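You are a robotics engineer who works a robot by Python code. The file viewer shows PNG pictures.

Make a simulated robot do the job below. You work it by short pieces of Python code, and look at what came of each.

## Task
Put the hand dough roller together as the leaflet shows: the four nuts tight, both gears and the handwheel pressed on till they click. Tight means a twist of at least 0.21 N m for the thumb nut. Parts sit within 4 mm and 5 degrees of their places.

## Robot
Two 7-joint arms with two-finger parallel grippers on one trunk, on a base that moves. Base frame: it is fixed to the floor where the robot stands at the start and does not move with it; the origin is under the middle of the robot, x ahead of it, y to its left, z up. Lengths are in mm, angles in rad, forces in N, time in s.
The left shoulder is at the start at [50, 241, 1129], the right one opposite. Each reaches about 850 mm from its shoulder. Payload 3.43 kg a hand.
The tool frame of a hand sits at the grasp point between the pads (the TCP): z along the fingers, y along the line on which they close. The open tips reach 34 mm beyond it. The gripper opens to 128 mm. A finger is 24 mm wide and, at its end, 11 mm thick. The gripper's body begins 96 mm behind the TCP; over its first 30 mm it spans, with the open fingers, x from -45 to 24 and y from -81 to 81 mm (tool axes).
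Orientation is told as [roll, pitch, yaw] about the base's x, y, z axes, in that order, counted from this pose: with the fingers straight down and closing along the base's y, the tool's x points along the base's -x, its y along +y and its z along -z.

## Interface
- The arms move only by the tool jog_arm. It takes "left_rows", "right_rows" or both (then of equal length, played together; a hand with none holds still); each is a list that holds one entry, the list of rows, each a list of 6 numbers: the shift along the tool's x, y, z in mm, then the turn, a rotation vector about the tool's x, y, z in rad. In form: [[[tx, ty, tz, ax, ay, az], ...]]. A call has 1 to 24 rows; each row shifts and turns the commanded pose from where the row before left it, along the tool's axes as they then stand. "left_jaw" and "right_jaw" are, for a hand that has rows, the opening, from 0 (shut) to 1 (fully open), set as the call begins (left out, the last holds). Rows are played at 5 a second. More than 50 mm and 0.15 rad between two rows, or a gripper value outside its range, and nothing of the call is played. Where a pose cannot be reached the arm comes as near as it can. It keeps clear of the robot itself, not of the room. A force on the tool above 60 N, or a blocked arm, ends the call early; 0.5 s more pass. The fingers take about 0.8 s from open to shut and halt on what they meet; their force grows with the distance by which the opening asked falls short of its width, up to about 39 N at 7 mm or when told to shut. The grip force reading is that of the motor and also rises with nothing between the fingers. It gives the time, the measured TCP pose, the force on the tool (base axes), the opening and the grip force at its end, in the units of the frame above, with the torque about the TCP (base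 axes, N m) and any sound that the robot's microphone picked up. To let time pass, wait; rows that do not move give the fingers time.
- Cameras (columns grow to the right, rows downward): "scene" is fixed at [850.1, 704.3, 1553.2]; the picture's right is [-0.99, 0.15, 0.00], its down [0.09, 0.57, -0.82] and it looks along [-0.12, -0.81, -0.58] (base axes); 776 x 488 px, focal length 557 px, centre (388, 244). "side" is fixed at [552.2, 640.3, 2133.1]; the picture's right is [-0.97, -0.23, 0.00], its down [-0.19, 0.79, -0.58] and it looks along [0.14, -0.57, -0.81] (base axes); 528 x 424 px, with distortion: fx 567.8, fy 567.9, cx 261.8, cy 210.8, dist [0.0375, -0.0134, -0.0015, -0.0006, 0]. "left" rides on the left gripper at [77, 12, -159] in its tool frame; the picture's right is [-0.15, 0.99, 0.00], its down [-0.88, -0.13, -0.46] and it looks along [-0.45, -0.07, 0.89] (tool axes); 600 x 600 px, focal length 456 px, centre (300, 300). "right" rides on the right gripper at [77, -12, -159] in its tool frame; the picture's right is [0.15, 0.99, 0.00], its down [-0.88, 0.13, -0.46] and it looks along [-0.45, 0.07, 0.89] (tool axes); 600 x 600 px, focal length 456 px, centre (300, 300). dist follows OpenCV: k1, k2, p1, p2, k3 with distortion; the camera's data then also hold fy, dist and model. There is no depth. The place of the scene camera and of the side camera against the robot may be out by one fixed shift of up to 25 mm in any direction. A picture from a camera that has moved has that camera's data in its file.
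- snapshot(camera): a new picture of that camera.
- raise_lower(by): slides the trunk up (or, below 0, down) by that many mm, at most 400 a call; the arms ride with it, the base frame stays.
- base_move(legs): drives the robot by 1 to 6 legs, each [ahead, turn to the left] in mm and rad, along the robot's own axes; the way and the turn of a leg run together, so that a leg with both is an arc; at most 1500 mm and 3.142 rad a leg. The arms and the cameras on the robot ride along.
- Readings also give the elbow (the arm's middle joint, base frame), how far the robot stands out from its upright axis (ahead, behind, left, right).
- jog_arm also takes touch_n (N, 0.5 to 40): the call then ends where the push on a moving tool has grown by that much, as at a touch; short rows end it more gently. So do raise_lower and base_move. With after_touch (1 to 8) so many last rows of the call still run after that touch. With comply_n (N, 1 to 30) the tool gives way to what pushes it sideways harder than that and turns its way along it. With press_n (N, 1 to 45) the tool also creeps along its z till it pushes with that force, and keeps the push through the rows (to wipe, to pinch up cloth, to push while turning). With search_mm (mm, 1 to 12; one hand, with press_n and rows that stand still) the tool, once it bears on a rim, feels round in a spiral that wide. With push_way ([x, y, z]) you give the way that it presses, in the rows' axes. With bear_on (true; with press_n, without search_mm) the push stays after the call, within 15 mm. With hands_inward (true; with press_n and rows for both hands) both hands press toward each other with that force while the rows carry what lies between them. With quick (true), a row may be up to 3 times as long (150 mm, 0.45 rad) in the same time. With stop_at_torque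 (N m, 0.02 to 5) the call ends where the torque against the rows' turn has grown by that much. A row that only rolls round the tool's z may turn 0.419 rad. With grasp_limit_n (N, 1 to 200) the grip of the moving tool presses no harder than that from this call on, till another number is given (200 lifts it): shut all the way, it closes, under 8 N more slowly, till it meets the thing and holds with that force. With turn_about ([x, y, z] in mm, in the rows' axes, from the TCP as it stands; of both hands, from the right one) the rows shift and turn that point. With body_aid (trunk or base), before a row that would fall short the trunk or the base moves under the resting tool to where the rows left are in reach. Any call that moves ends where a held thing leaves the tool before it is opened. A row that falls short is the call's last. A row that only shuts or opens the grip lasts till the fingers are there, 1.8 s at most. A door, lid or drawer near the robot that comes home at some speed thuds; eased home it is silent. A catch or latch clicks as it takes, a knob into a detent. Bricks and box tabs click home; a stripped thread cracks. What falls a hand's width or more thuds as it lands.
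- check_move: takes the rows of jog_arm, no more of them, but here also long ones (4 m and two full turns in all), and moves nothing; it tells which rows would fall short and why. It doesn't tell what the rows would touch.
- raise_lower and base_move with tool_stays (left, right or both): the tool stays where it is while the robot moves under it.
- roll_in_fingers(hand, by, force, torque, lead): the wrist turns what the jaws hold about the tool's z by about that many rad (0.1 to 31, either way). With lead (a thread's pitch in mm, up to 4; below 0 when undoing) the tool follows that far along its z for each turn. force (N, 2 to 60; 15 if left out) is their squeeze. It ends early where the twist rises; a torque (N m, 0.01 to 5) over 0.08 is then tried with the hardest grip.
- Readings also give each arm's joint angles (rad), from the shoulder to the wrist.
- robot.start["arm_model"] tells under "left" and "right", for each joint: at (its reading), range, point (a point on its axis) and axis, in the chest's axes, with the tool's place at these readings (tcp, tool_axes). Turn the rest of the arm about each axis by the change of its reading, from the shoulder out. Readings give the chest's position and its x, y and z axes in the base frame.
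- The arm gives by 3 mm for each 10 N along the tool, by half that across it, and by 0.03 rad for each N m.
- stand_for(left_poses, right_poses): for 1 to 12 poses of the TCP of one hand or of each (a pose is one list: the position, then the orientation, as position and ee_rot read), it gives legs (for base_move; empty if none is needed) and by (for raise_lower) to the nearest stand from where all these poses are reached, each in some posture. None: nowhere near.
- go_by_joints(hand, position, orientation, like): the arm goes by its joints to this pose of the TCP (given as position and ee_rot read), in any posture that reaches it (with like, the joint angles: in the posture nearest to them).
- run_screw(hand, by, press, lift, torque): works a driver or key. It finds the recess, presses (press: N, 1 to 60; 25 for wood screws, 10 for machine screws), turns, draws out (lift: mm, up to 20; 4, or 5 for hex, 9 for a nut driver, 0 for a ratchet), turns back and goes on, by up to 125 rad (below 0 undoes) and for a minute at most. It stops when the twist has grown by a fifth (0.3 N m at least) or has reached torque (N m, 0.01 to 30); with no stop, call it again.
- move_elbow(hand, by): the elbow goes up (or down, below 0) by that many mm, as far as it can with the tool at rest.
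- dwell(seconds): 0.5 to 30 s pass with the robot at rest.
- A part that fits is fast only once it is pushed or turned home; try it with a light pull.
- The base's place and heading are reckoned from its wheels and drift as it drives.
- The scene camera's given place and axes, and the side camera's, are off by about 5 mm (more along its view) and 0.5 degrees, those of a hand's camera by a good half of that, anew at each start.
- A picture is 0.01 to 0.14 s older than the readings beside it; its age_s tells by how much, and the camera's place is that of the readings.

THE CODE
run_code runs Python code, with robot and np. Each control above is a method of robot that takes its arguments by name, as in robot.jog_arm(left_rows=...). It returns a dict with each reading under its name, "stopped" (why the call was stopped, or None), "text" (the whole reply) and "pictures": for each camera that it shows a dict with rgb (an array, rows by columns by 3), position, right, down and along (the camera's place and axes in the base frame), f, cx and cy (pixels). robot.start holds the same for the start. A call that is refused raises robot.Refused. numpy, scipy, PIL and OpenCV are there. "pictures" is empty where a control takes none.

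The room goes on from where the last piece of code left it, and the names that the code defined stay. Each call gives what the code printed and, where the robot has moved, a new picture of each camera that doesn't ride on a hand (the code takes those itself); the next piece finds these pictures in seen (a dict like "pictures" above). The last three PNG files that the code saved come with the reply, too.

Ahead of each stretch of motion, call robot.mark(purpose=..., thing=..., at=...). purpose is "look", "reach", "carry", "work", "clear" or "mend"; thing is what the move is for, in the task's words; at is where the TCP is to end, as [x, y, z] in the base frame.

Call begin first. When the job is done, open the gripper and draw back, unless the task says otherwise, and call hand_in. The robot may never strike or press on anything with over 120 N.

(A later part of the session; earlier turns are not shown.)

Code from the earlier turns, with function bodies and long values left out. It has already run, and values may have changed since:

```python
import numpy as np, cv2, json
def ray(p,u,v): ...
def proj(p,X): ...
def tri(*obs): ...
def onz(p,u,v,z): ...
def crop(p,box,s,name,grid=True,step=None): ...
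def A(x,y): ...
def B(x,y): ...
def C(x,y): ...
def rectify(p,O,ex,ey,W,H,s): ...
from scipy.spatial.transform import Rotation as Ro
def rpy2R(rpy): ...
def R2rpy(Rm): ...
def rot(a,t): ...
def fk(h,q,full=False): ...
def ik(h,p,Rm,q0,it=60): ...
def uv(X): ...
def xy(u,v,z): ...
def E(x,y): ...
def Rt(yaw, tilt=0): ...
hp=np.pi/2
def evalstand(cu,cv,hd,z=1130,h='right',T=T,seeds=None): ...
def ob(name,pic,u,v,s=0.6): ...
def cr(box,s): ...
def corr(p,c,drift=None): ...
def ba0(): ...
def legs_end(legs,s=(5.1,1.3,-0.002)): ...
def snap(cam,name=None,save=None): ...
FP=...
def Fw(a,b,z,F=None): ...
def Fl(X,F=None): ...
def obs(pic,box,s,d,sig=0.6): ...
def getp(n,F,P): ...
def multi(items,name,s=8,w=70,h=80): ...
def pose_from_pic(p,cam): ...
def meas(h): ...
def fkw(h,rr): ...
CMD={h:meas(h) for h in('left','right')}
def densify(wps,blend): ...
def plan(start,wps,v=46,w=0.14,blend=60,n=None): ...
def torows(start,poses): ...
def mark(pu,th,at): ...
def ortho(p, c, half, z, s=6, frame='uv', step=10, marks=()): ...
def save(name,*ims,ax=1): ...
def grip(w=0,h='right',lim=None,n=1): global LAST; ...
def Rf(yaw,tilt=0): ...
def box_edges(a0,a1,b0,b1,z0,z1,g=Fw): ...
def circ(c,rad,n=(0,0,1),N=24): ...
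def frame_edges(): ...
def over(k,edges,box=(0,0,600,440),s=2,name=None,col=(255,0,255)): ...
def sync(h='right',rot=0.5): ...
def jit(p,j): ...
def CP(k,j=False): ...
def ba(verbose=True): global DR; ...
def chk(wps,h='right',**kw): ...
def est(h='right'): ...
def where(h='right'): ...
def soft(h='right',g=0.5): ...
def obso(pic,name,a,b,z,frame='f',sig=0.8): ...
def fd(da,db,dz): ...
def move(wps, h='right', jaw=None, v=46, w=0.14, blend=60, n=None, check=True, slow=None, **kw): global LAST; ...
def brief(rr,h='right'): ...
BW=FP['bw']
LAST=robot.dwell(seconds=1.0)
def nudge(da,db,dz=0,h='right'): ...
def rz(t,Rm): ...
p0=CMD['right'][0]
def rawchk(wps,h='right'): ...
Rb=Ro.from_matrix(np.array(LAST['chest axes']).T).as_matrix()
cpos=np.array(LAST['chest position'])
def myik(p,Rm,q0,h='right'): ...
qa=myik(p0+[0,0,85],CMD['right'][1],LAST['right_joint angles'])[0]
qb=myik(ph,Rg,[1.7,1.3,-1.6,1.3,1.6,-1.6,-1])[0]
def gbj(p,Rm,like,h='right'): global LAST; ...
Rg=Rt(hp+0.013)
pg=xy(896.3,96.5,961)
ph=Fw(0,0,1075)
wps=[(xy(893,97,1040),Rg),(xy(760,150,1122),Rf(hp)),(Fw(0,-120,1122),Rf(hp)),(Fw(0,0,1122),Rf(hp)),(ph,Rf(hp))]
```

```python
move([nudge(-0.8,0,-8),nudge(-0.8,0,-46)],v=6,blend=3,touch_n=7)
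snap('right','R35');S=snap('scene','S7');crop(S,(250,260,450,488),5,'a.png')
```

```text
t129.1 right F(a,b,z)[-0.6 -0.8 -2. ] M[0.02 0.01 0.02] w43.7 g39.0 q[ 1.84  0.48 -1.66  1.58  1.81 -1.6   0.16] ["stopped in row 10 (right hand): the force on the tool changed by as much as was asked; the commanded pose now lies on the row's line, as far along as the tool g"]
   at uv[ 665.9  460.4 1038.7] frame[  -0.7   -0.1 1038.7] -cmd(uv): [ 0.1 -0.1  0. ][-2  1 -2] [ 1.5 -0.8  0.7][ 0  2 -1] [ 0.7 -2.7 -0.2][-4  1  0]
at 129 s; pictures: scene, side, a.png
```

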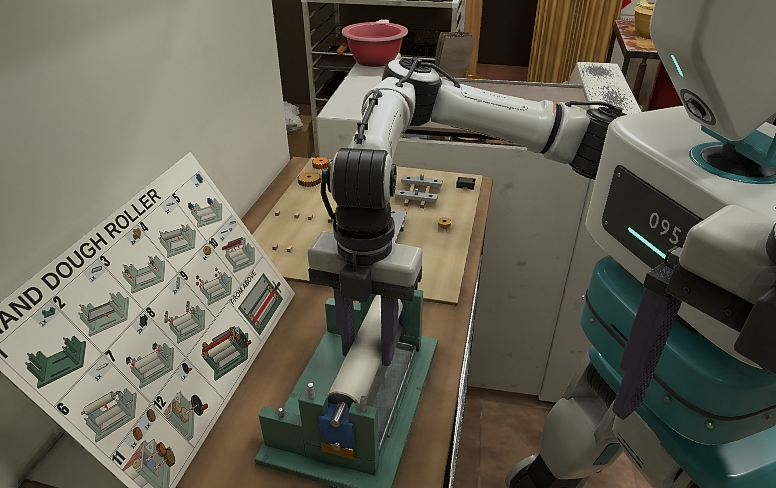

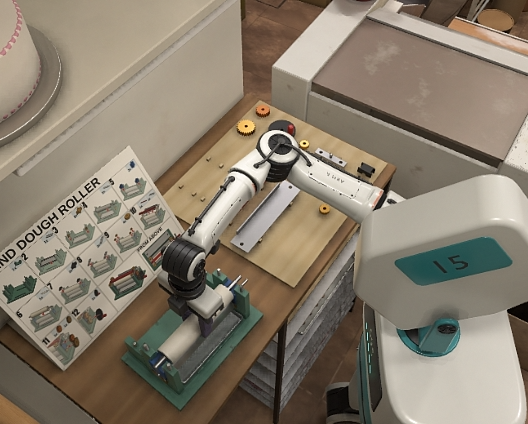

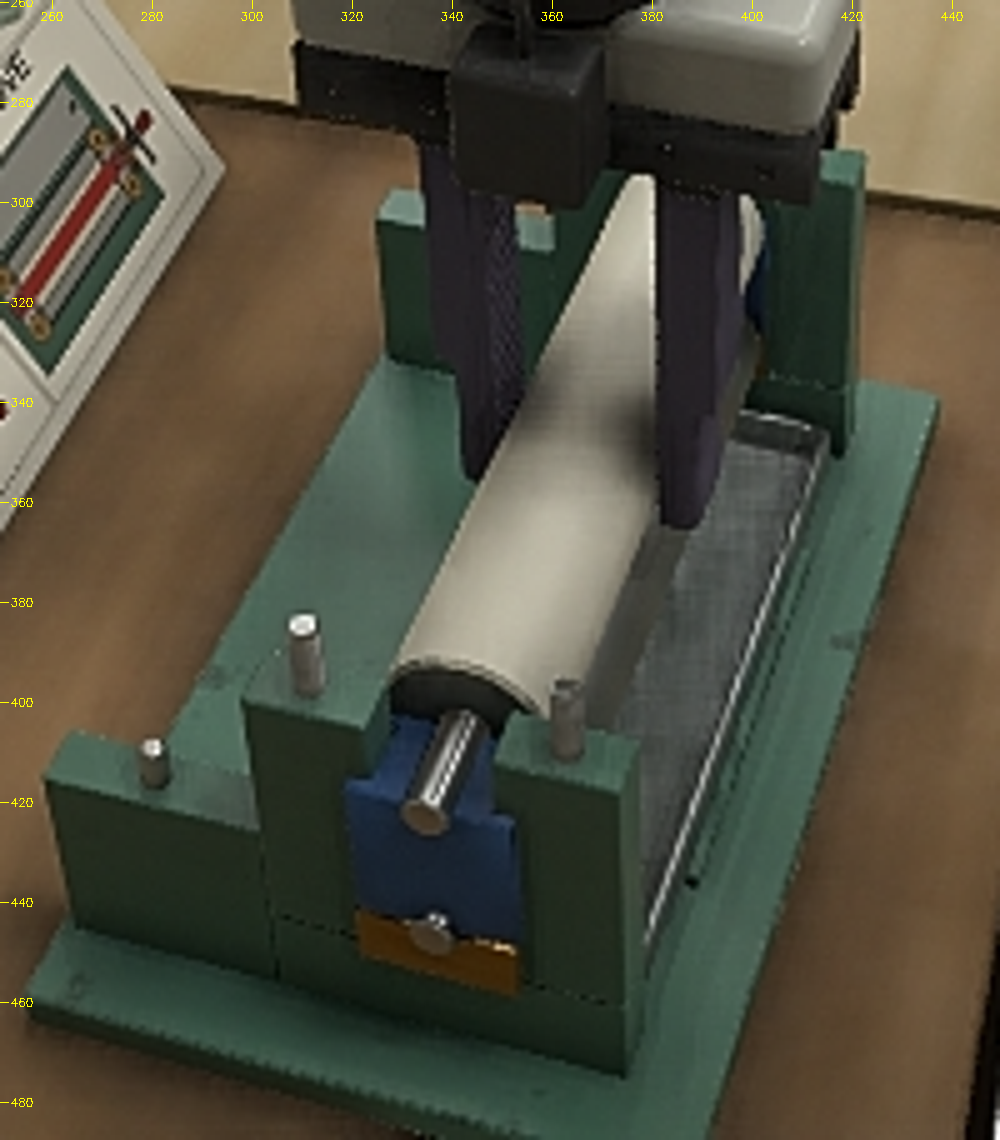

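```python
soft(g=0.4)
mark('clear','white roller',Fw(0,0,1110))
grip(56)
p0=CMD['right'][0]
c=np.mean([uv(onz(CP('R8'),x/2-0.5,y/2-0.5,933)) for x,y in [(21,320),(118,333),(127,492),(44,481)]],0);print(c)
Rg=Rt(0);ph=xy(c[0],c[1],1000)
mark('reach','black block 1',xy(c[0],c[1],960))
wps=[(p0+[0,0,80],CMD['right'][1]),(xy(675,280,1112),Rt(1.0)),(xy(700,80,1050),Rt(0.4)),(ph+[0,0,30],Rg),(ph,Rg)]
move(wps,blend=[30,60,90,30])
snap('right','R36','b.png');save('a.png',ortho('R36',(c[0],c[1]),(45,45),933,10))
```

```text
t129.8 right F(a,b,z)[-0.3 -0.9 -0.4] M[-0.01 -0.04  0.02] w56.4 g0.1 q[ 1.84  0.48 -1.66  1.59  1.81 -1.6   0.17] []
[ 613.88118486 -190.98750104  933.        ]
t134.0 right F(a,b,z)[-0.3 -0.3 -0.9] M[-0.04 -0.02  0.  ] w56.4 g0.2 q[ 1.53  2.44 -1.41  1.9   1.65 -1.68  0.05] []
   at uv[ 616.6 -193.2  998.4] frame[ -18.6 -655.4  998.4] -cmd(uv): [ 2.7 -2.2 -1.6][ 1 -2  4] [ 1.3 -2.3 -1.1][ 2 -2  8] [ 0.8 -4.6 -1.5][ 5 -2  4]
at 134 s; pictures: scene, side, b.png, a.png
```

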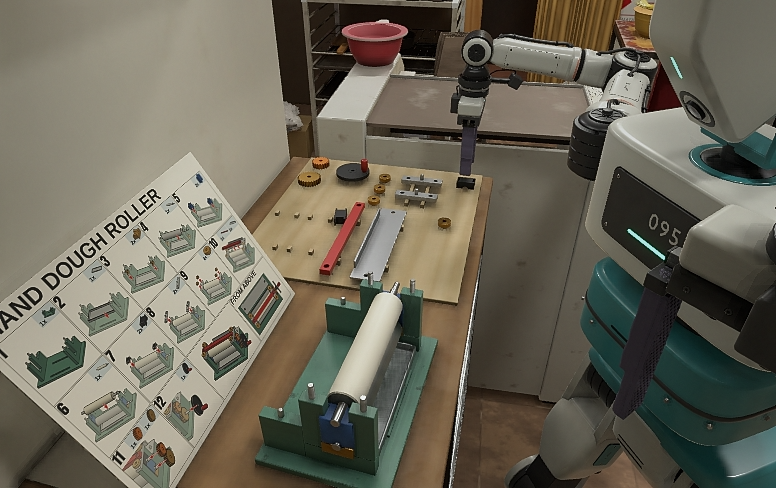

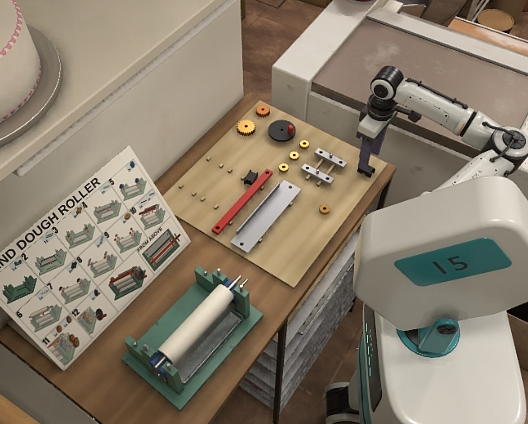

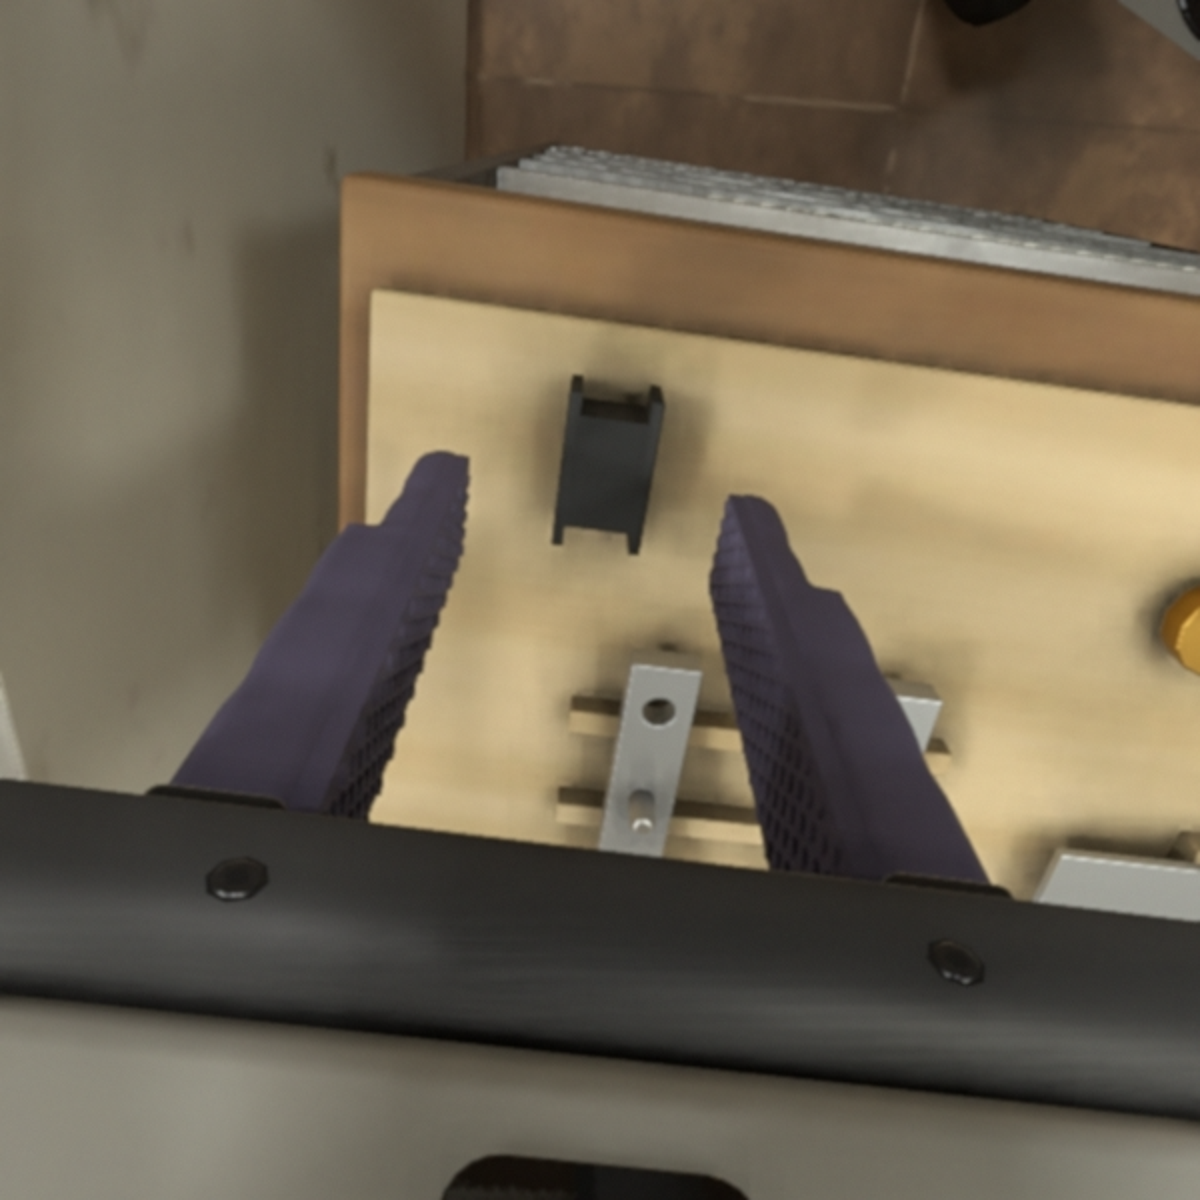

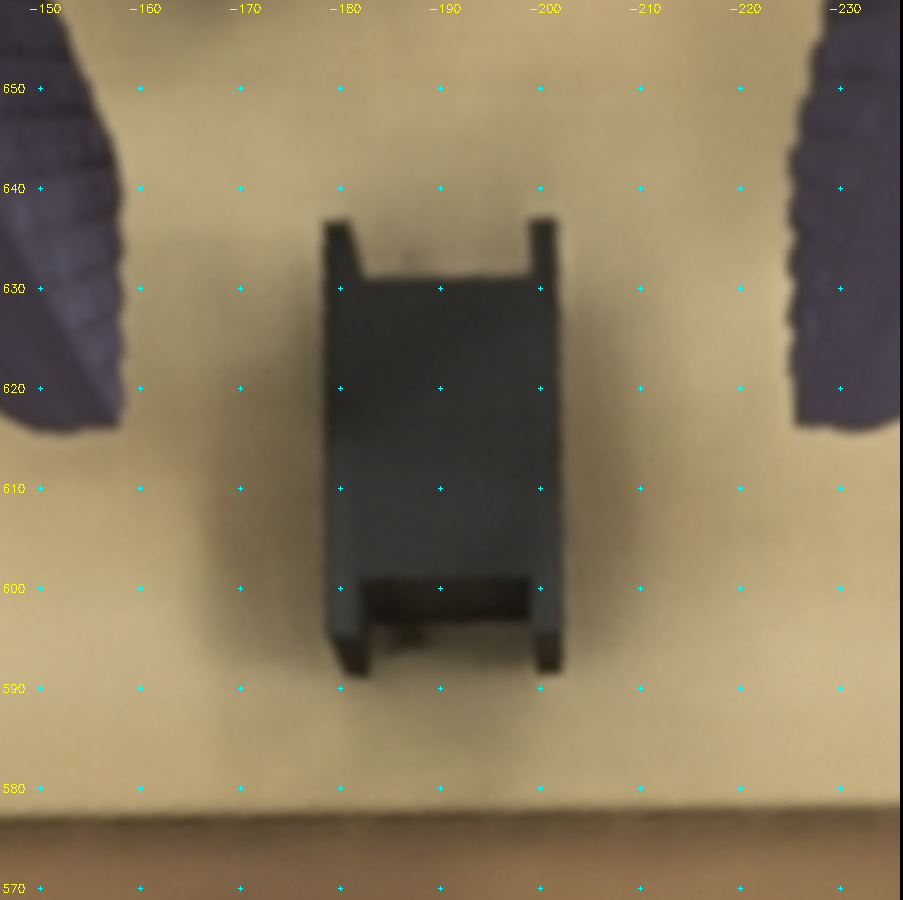

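```python
obs('R36',(0,0),2,{'boardc1':(373,290),'capA2':(659,711)},0.7)
soft(g=0.8)
Rg=Rt(0.01);pg=xy(615.8,-190.3,960.5)
move([(pg+[0,0,22],Rg),(pg,Rg)],v=11,blend=8,jaw=38)
grip(0);pgm=where()[0];snap('right','R37')
soft(g=0.4)
ph=Fw(0,BW,1086)
mark('carry','black block 1',Fw(0,BW,1071))
wps=[(pg+xy(4,3,55),Rg),(xy(700,90,1030),Rt(0)),(xy(680,270,1125),Rf(0)),(Fw(0,BW,1125),Rf(0)),(ph,Rf(0))]
move(wps,blend=[30,90,60,14],slow=(14,7))
snap('right','R38')
save('a.png',ortho('R37',(616,-190),(40,35),932,10),ortho('R38',(-5,BW),(55,35),FP['zp'],10,'f'));print(Fl(CP('R38')['position']))
```

```text
t135.6 right F(a,b,z)[ 0.1 -0.5 -0.8] M[ 0.01  0.03 -0.02] w38.4 g0.0 q[ 1.58  2.45 -1.54  1.93  1.58 -1.6   0.07] []
   at uv[ 614.2 -189.4  961.1] frame[ -21.2 -651.6  961.1] -cmd(uv): [-1.6  0.9  0.6][ 0 -1 -5] [-2.   0.1  0.3][ 2 -2 -2] [-1.1  2.5 -0.3][ 2 -2 -5]
t136.4 right F(a,b,z)[0.7 0.6 0. ] M[ 0.04  0.03 -0.05] w23.0 g39.2 q[ 1.58  2.45 -1.54  1.93  1.58 -1.6   0.06] []
   at uv[ 615.2 -190.1  960.3] frame[ -20.1 -652.4  960.3] -cmd(uv): [-0.6  0.2 -0.2][ 3 -1  4] [-2.  -0.1  0.2][ 2 -3  5] [-1.   2.5 -0.3][ 2 -2  5]
t141.4 right F(a,b,z)[0.  0.  0.4] M[0.03 0.01 0.  ] w22.8 g39.0 q[ 1.85  0.07 -1.59  0.96  1.8  -1.72  1.55] []
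   at uv[ 671.8  571.7 1088.6] frame[  -0.1  111.3 1088.6] -cmd(uv): [-0.1  1.3  2.6][ 1  0 -1] [0.  0.2 3.3][ 2 -4 -2] [0.2 1.1 2.9][ 3 -3 -1]
[ -79.14449138  103.26016374 1246.23432147]
at 141 s; pictures: scene, side, a.png
```

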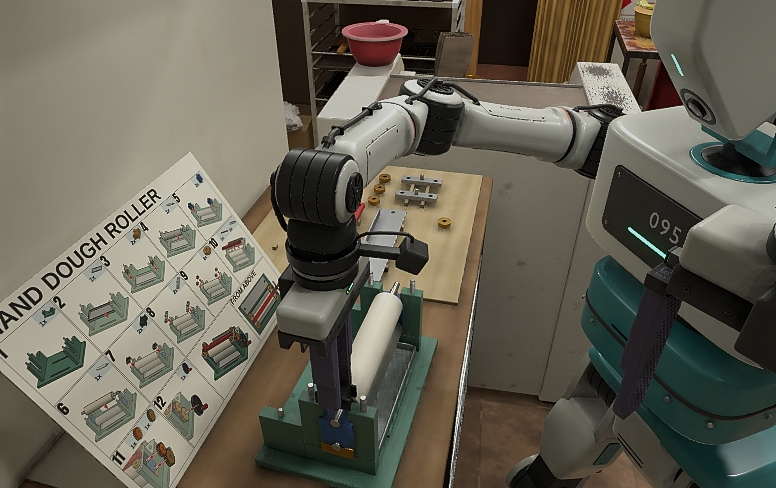

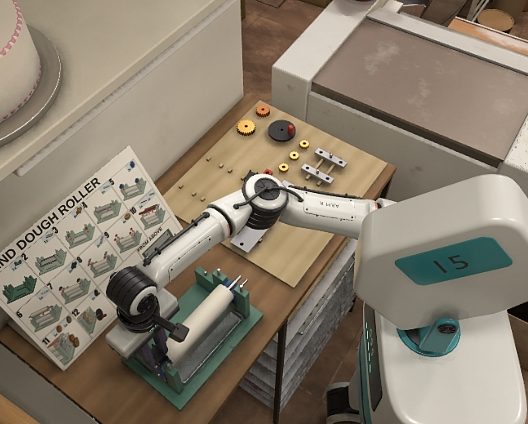

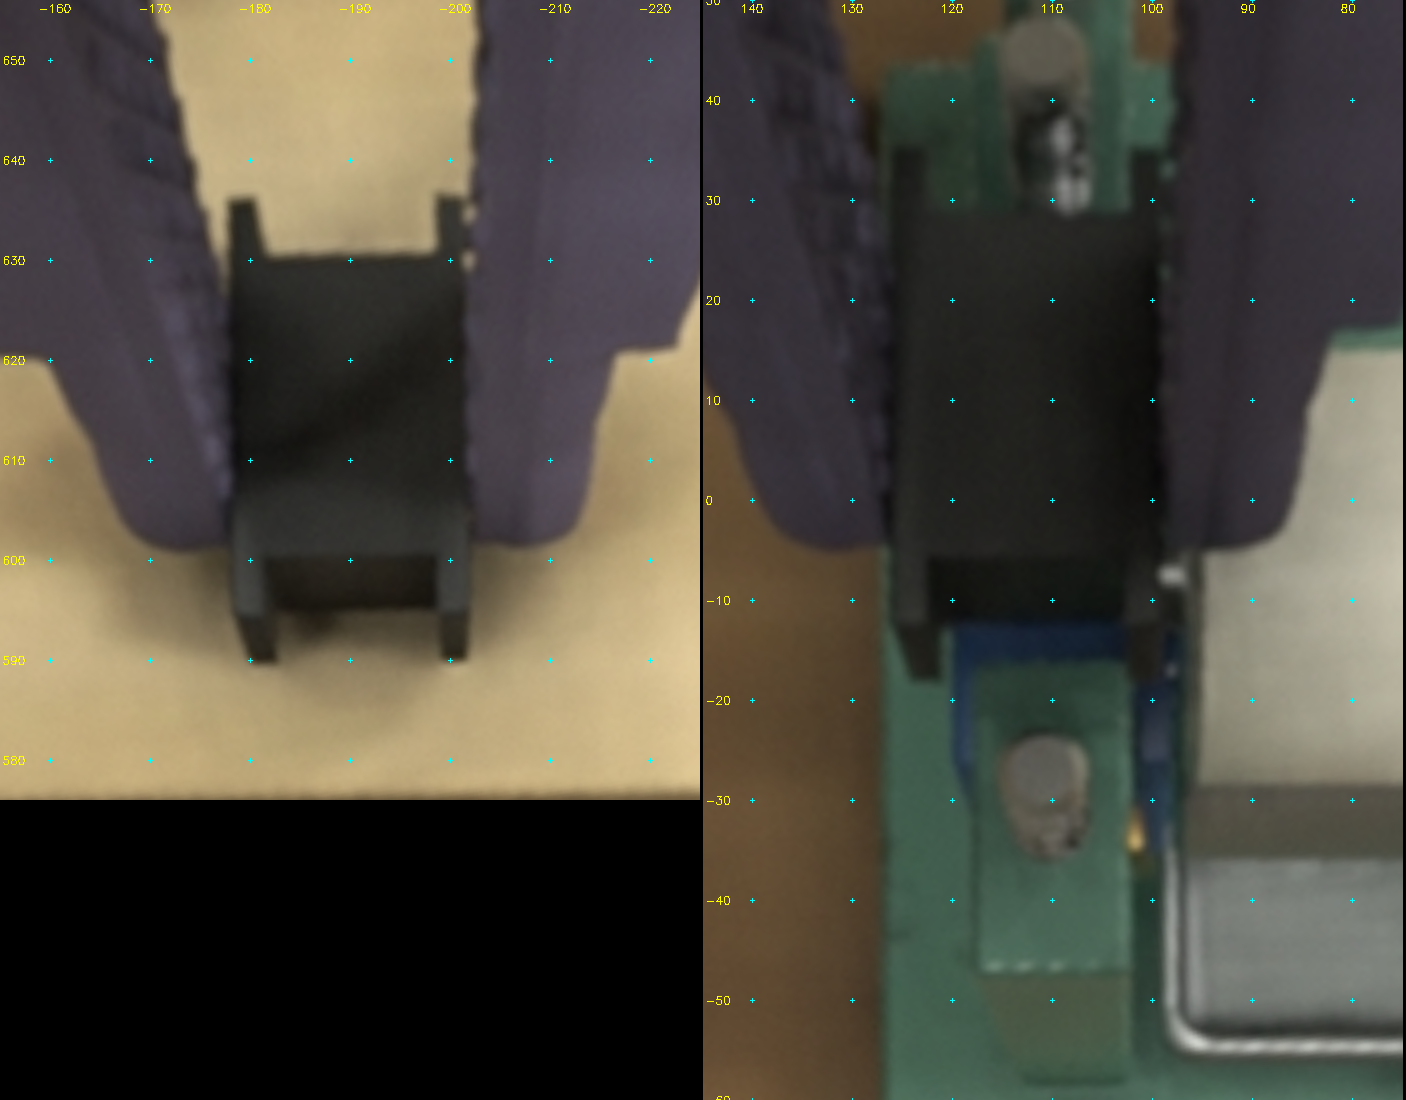

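```python
move([nudge(-0.5,-1.4,-3),nudge(-0.5,-1.4,-24)],v=3,blend=1.5,touch_n=3)
snap('right','R39')
save('a.png',ortho('R39',(-5,BW),(55,35),FP['zp'],10,'f'))
```

```text
t143.4 right F(a,b,z)[-0.1 -0.2  1.2] M[-0.03 -0.03 -0.03] w22.8 g39.3 q[ 1.85  0.08 -1.63  0.99  1.82 -1.68  1.56] ["stopped in row 7 (right hand): the force on the tool changed by as much as was asked; the commanded pose now lies on the row's line, as far along as the tool go"]
   at uv[ 672.2  570.2 1073. ] frame[   0.3  109.9 1073. ] -cmd(uv): [0.9 1.2 0. ][ 1 -2 -3] [1.3 1.1 1.1][ 2 -4 -2] [1.  1.2 0.2][ 4 -3 -3]
at 143 s; pictures: scene, side, a.png
```

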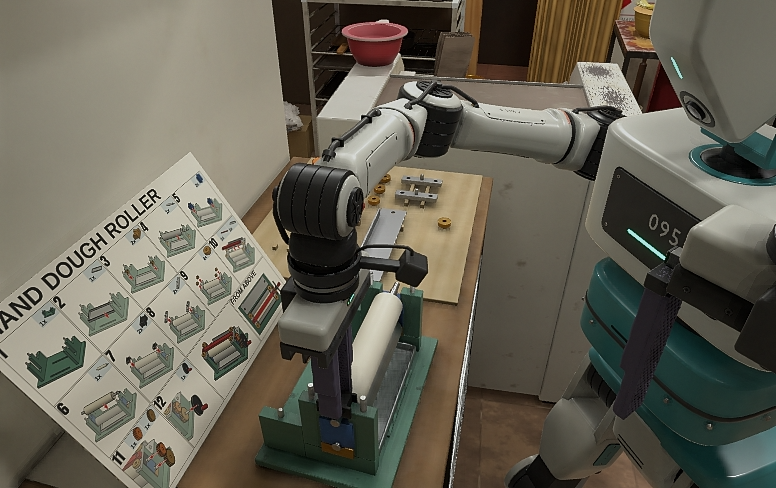

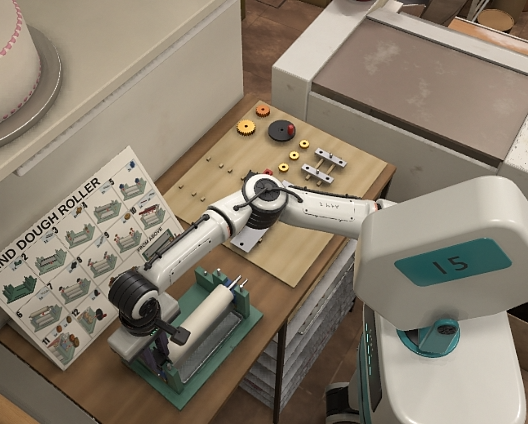

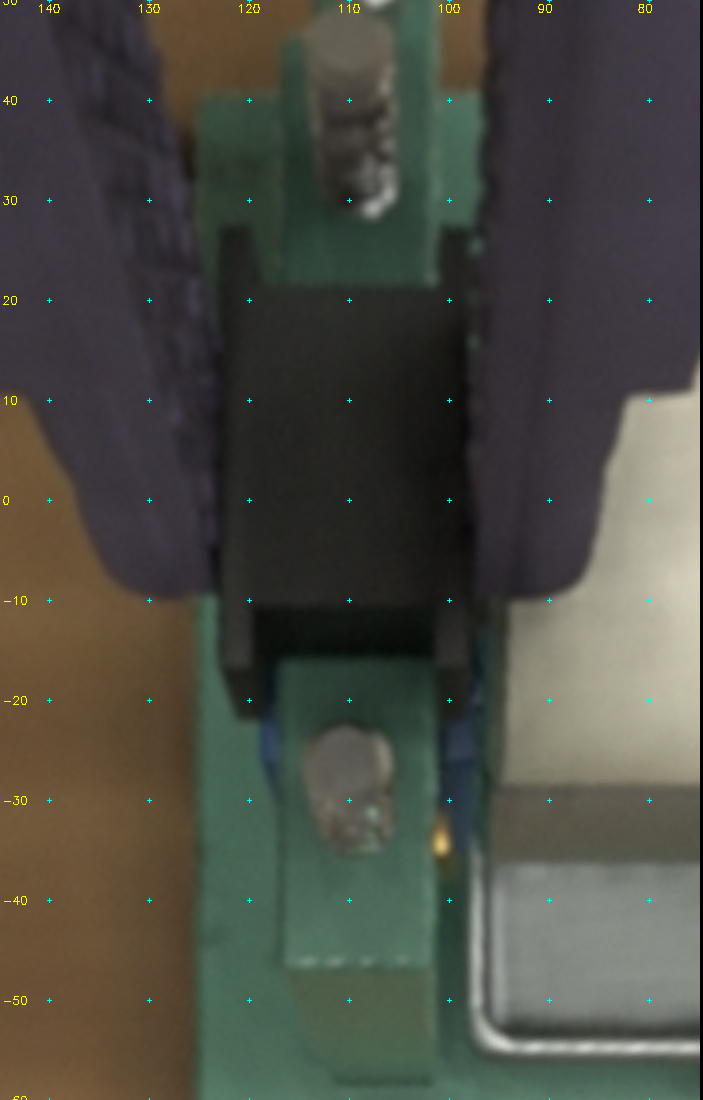

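```python
mark('clear','black block 1',Fw(0,BW,1110))
move([nudge(0,0,1.5)],n=2,jaw=34)
snap('right','R40');S=snap('scene','S8');crop(S,(280,350,400,470),6,'b.png')
save('a.png',ortho('R40',(-5,BW),(55,35),FP['zp'],10,'f'))
```

```text
t144.3 right F(a,b,z)[-0.8  0.2 -0.6] M[-0.   -0.04  0.03] w34.3 g0.0 q[ 1.85  0.08 -1.63  0.99  1.82 -1.69  1.56] []
   at uv[ 672.6  570.6 1074.8] frame[   0.7  110.3 1074.8] -cmd(uv): [1.2 1.7 0.2][ 1 -2 -2] [0.8 0.7 1.6][ 2 -4 -2] [ 0.3  0.9 -0.3][ 1 -2  0]
at 144 s; pictures: scene, side, b.png, a.png
```

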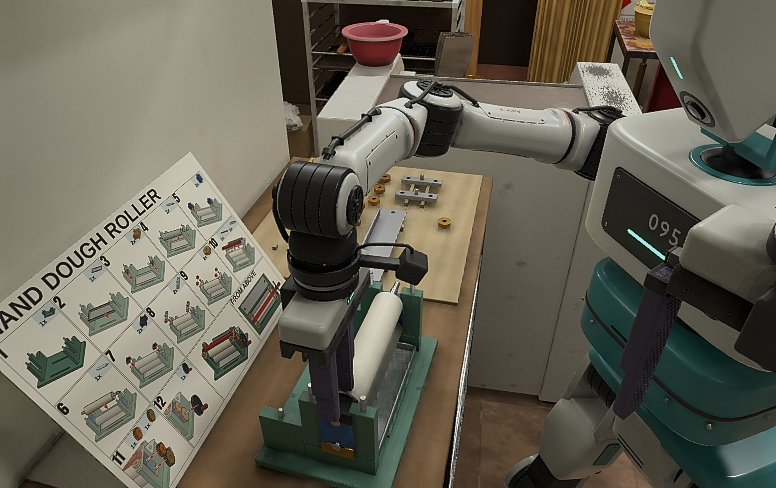

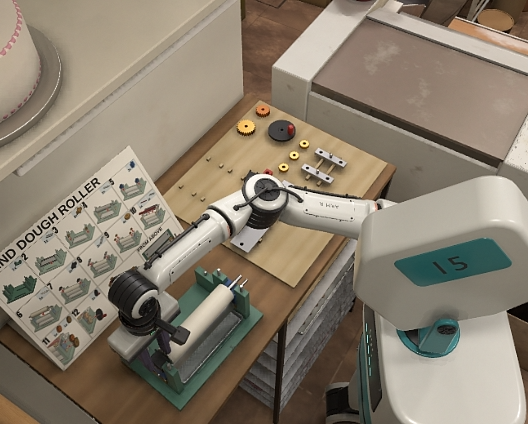

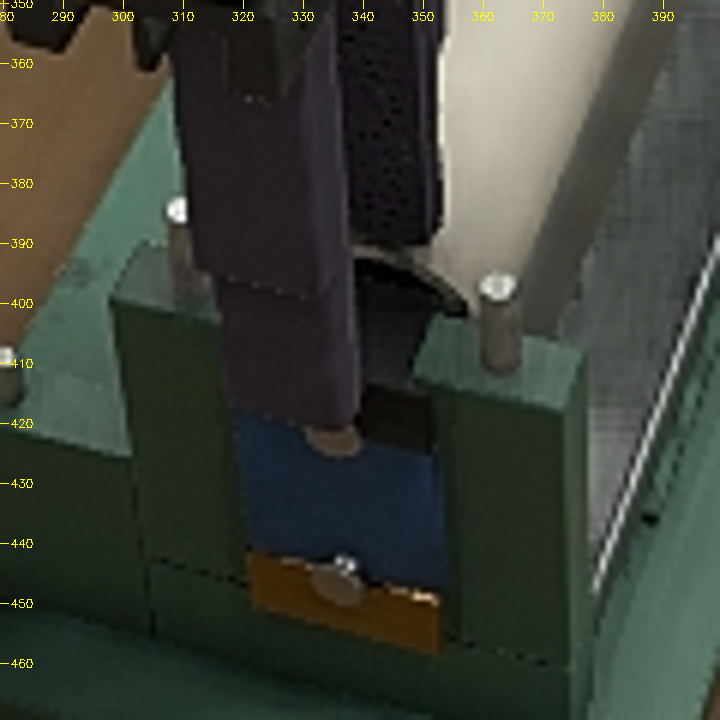

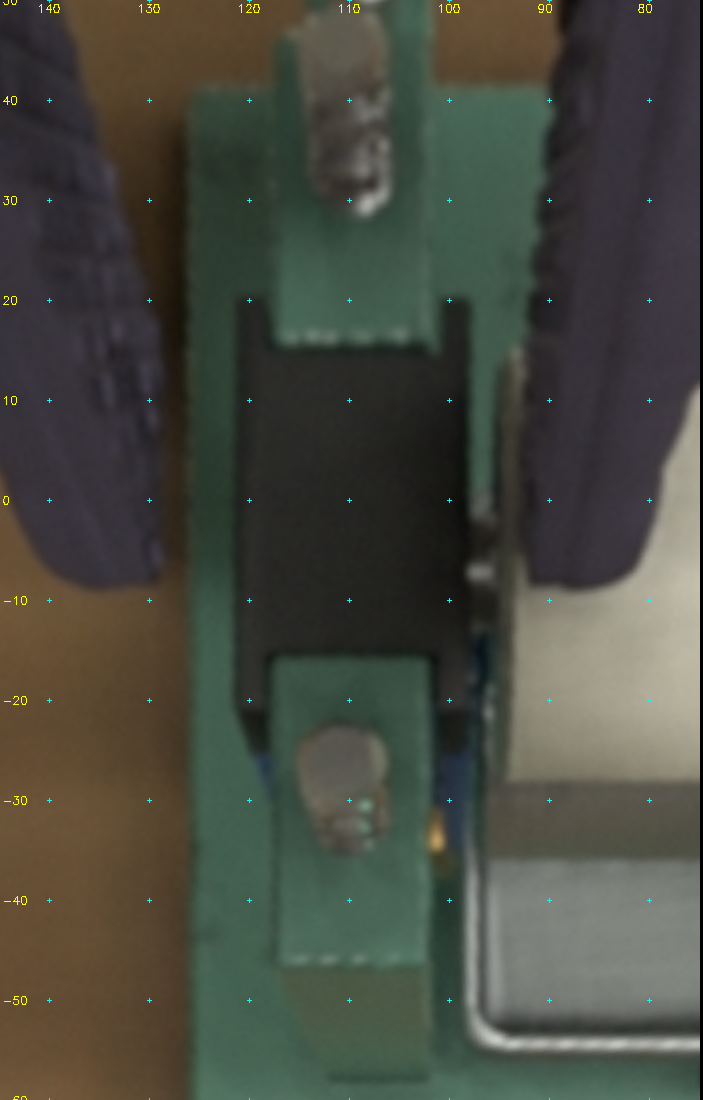

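```python
soft(g=0.5)
p0=CMD['right'][0]
Rg=Rt(1.793);ph=xy(859,0,992)
mark('reach','black block 2',xy(859,0,960))
wps=[(p0+[0,0,42],CMD['right'][1]),(xy(700,300,1112),Rt(0.6)),(ph+[0,0,40],Rg),(ph,Rg)]
move(wps,blend=[18,80,30],slow=(10,5))
snap('right','R41','b.png');save('a.png',ortho('R41',(850,10),(35,45),932,12,step=5),ortho('R41',(835,10),(15,45),940,12,step=5),ax=0)
```

```text
t148.7 right F(a,b,z)[-0.7  0.5 -0.2] M[ 0.02 -0.01  0.01] w34.3 g0.0 q[ 1.66  1.51 -1.53  1.41  1.55 -1.7  -1.29] []
   at uv[859.2   0.9 992.6] frame[ 214.5 -449.8  992.6] -cmd(uv): [0.2 0.9 0.6][-6  0 -7] [0.5 0.2 1.7][-3  2 -8] [ 0.9 -0.4  1. ][-4  2 -7]
at 149 s; pictures: scene, side, b.png, a.png
```

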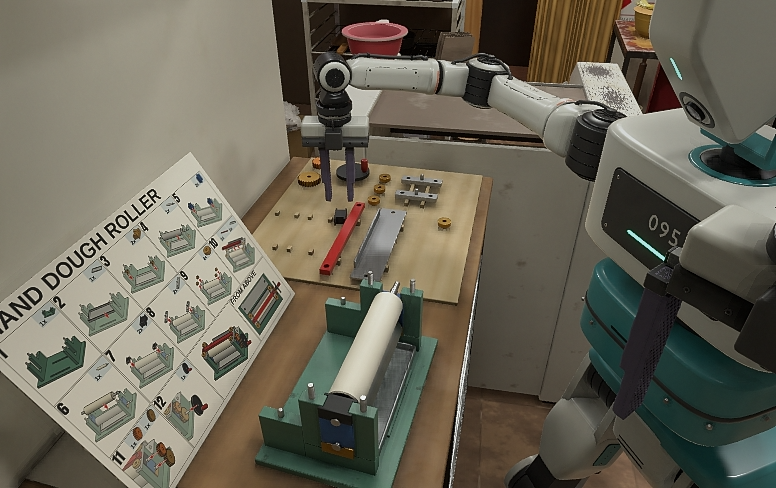

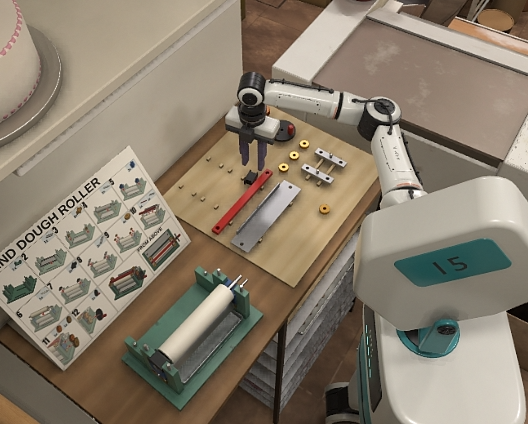

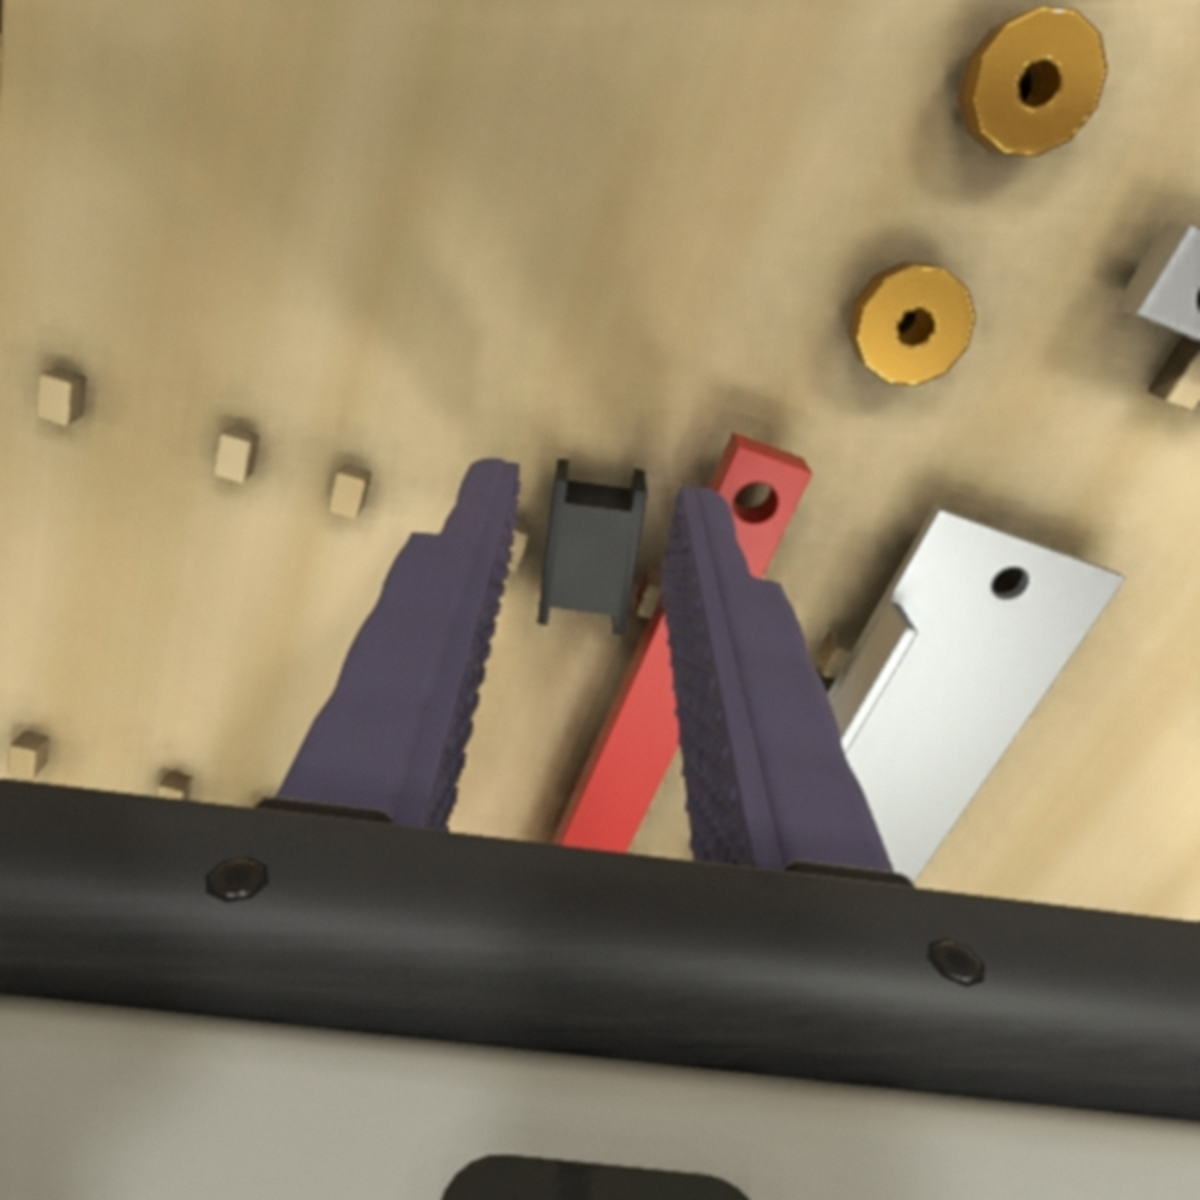

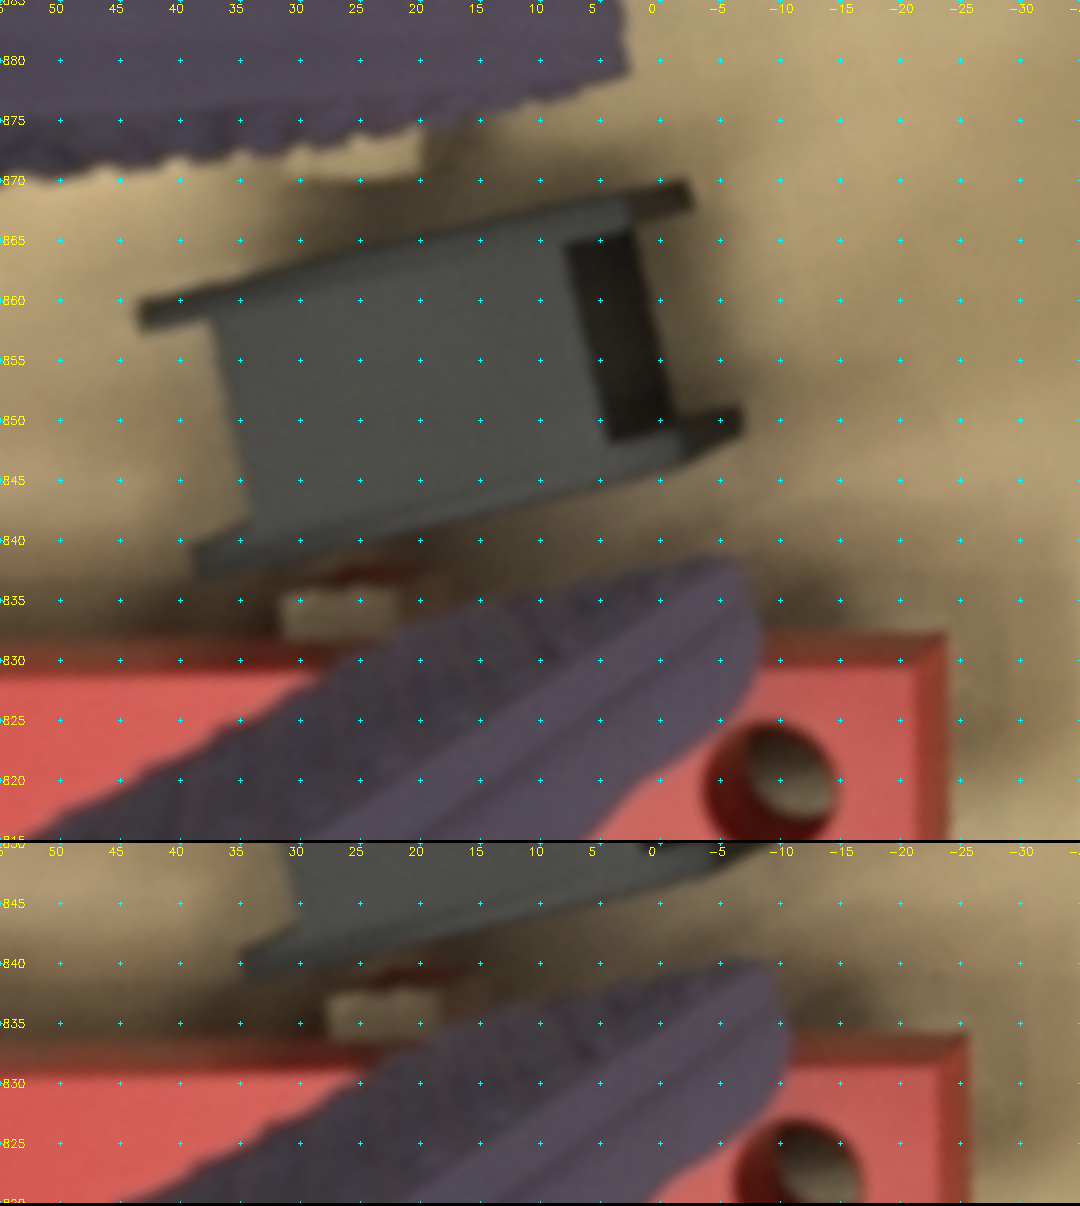

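```python
obs('R41',(0,0),2,{'nut2':(1039,83),'nut3':(916,326),'red1':(755,501),'plate1':(1010,582)},0.7)
soft(g=0.8)
e_=xy(-0.216,0.976,0);n_=xy(0.976,0.216,0);c_=xy(853,20.8,960.5)
Rg=Rt(1.789)
pa_=c_-38*e_+2.3*n_
move([(pa_+[0,0,18],Rg),(pa_,Rg)],v=8,blend=12,jaw=30)
snap('right','R42');save('a.png',ortho('R42',(855,-5),(35,45),932,12,step=5),ortho('R42',(835,-5),(15,45),940,12,step=5),ax=0)
```

```text
t150.3 right F(a,b,z)[ 0.2 -0.5  0.2] M[ 0.04 -0.01  0.01] w29.9 g0.0 q[ 1.59  1.52 -1.56  1.37  1.57 -1.61 -1.36] []
   at uv[863.2 -14.8 958.4] frame[ 219.2 -465.3  958.4] -cmd(uv): [-0.3  1.  -2.1][3 1 8] [-1.1 -0.6 -0.2][7 3 8] [ 0.7  0.2 -0.2][4 2 8]
at 150 s; pictures: scene, side, a.png
```

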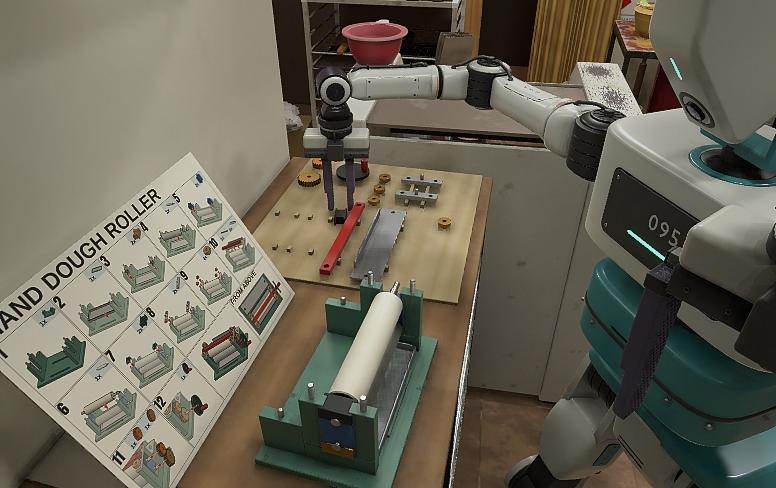

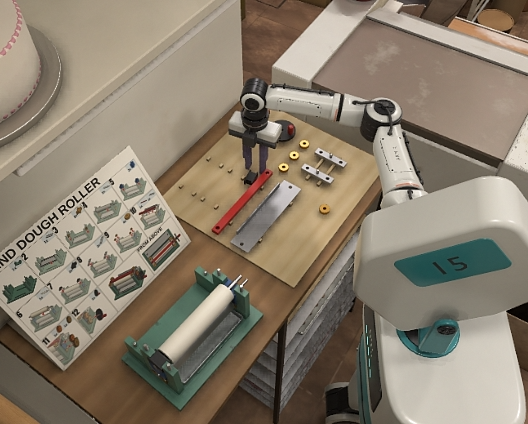

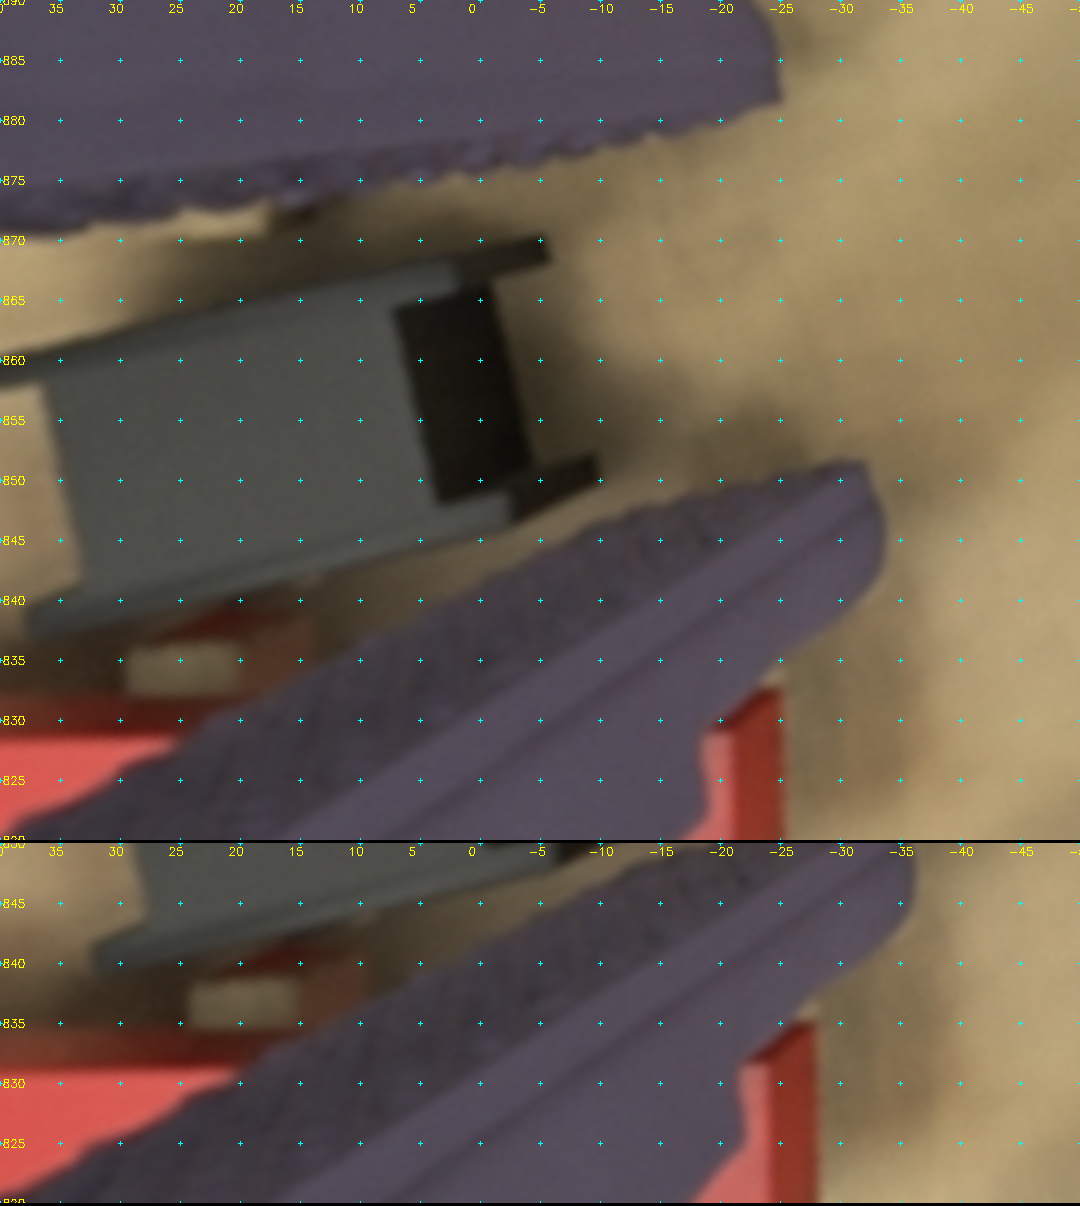

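```python
move([(CMD['right'][0]+13*e_,CMD['right'][1])],v=4)
grip(0);pgm=where()[0];snap('right','R43');save('a.png',ortho('R43',(850,10),(35,45),932,12,step=5))
```

```text
t151.7 right F(a,b,z)[-0.3 -0.8  0.4] M[-0.04  0.01 -0.02] w29.9 g0.0 q[ 1.59  1.52 -1.55  1.41  1.57 -1.61 -1.32] []
   at uv[859.4  -2.1 960.9] frame[ 214.7 -452.8  960.9] -cmd(uv): [-1.3  1.   0.4][4 1 6] [-1.4  0.8  0.1][6 1 7] [ 0.4 -0.   0.8][5 0 7]
t152.5 right F(a,b,z)[ 0.4 -0.1 -0.1] M[-0.01  0.03 -0.01] w23.0 g39.3 q[ 1.59  1.52 -1.55  1.41  1.57 -1.61 -1.31] []
   at uv[859.3  -1.9 960.9] frame[ 214.7 -452.7  960.9] -cmd(uv): [-1.3  1.2  0.4][4 1 6] [-1.3  1.   0.2][6 1 7] [ 0.3 -0.1  0.8][5 0 5]
at 153 s; pictures: scene, side, a.png
```

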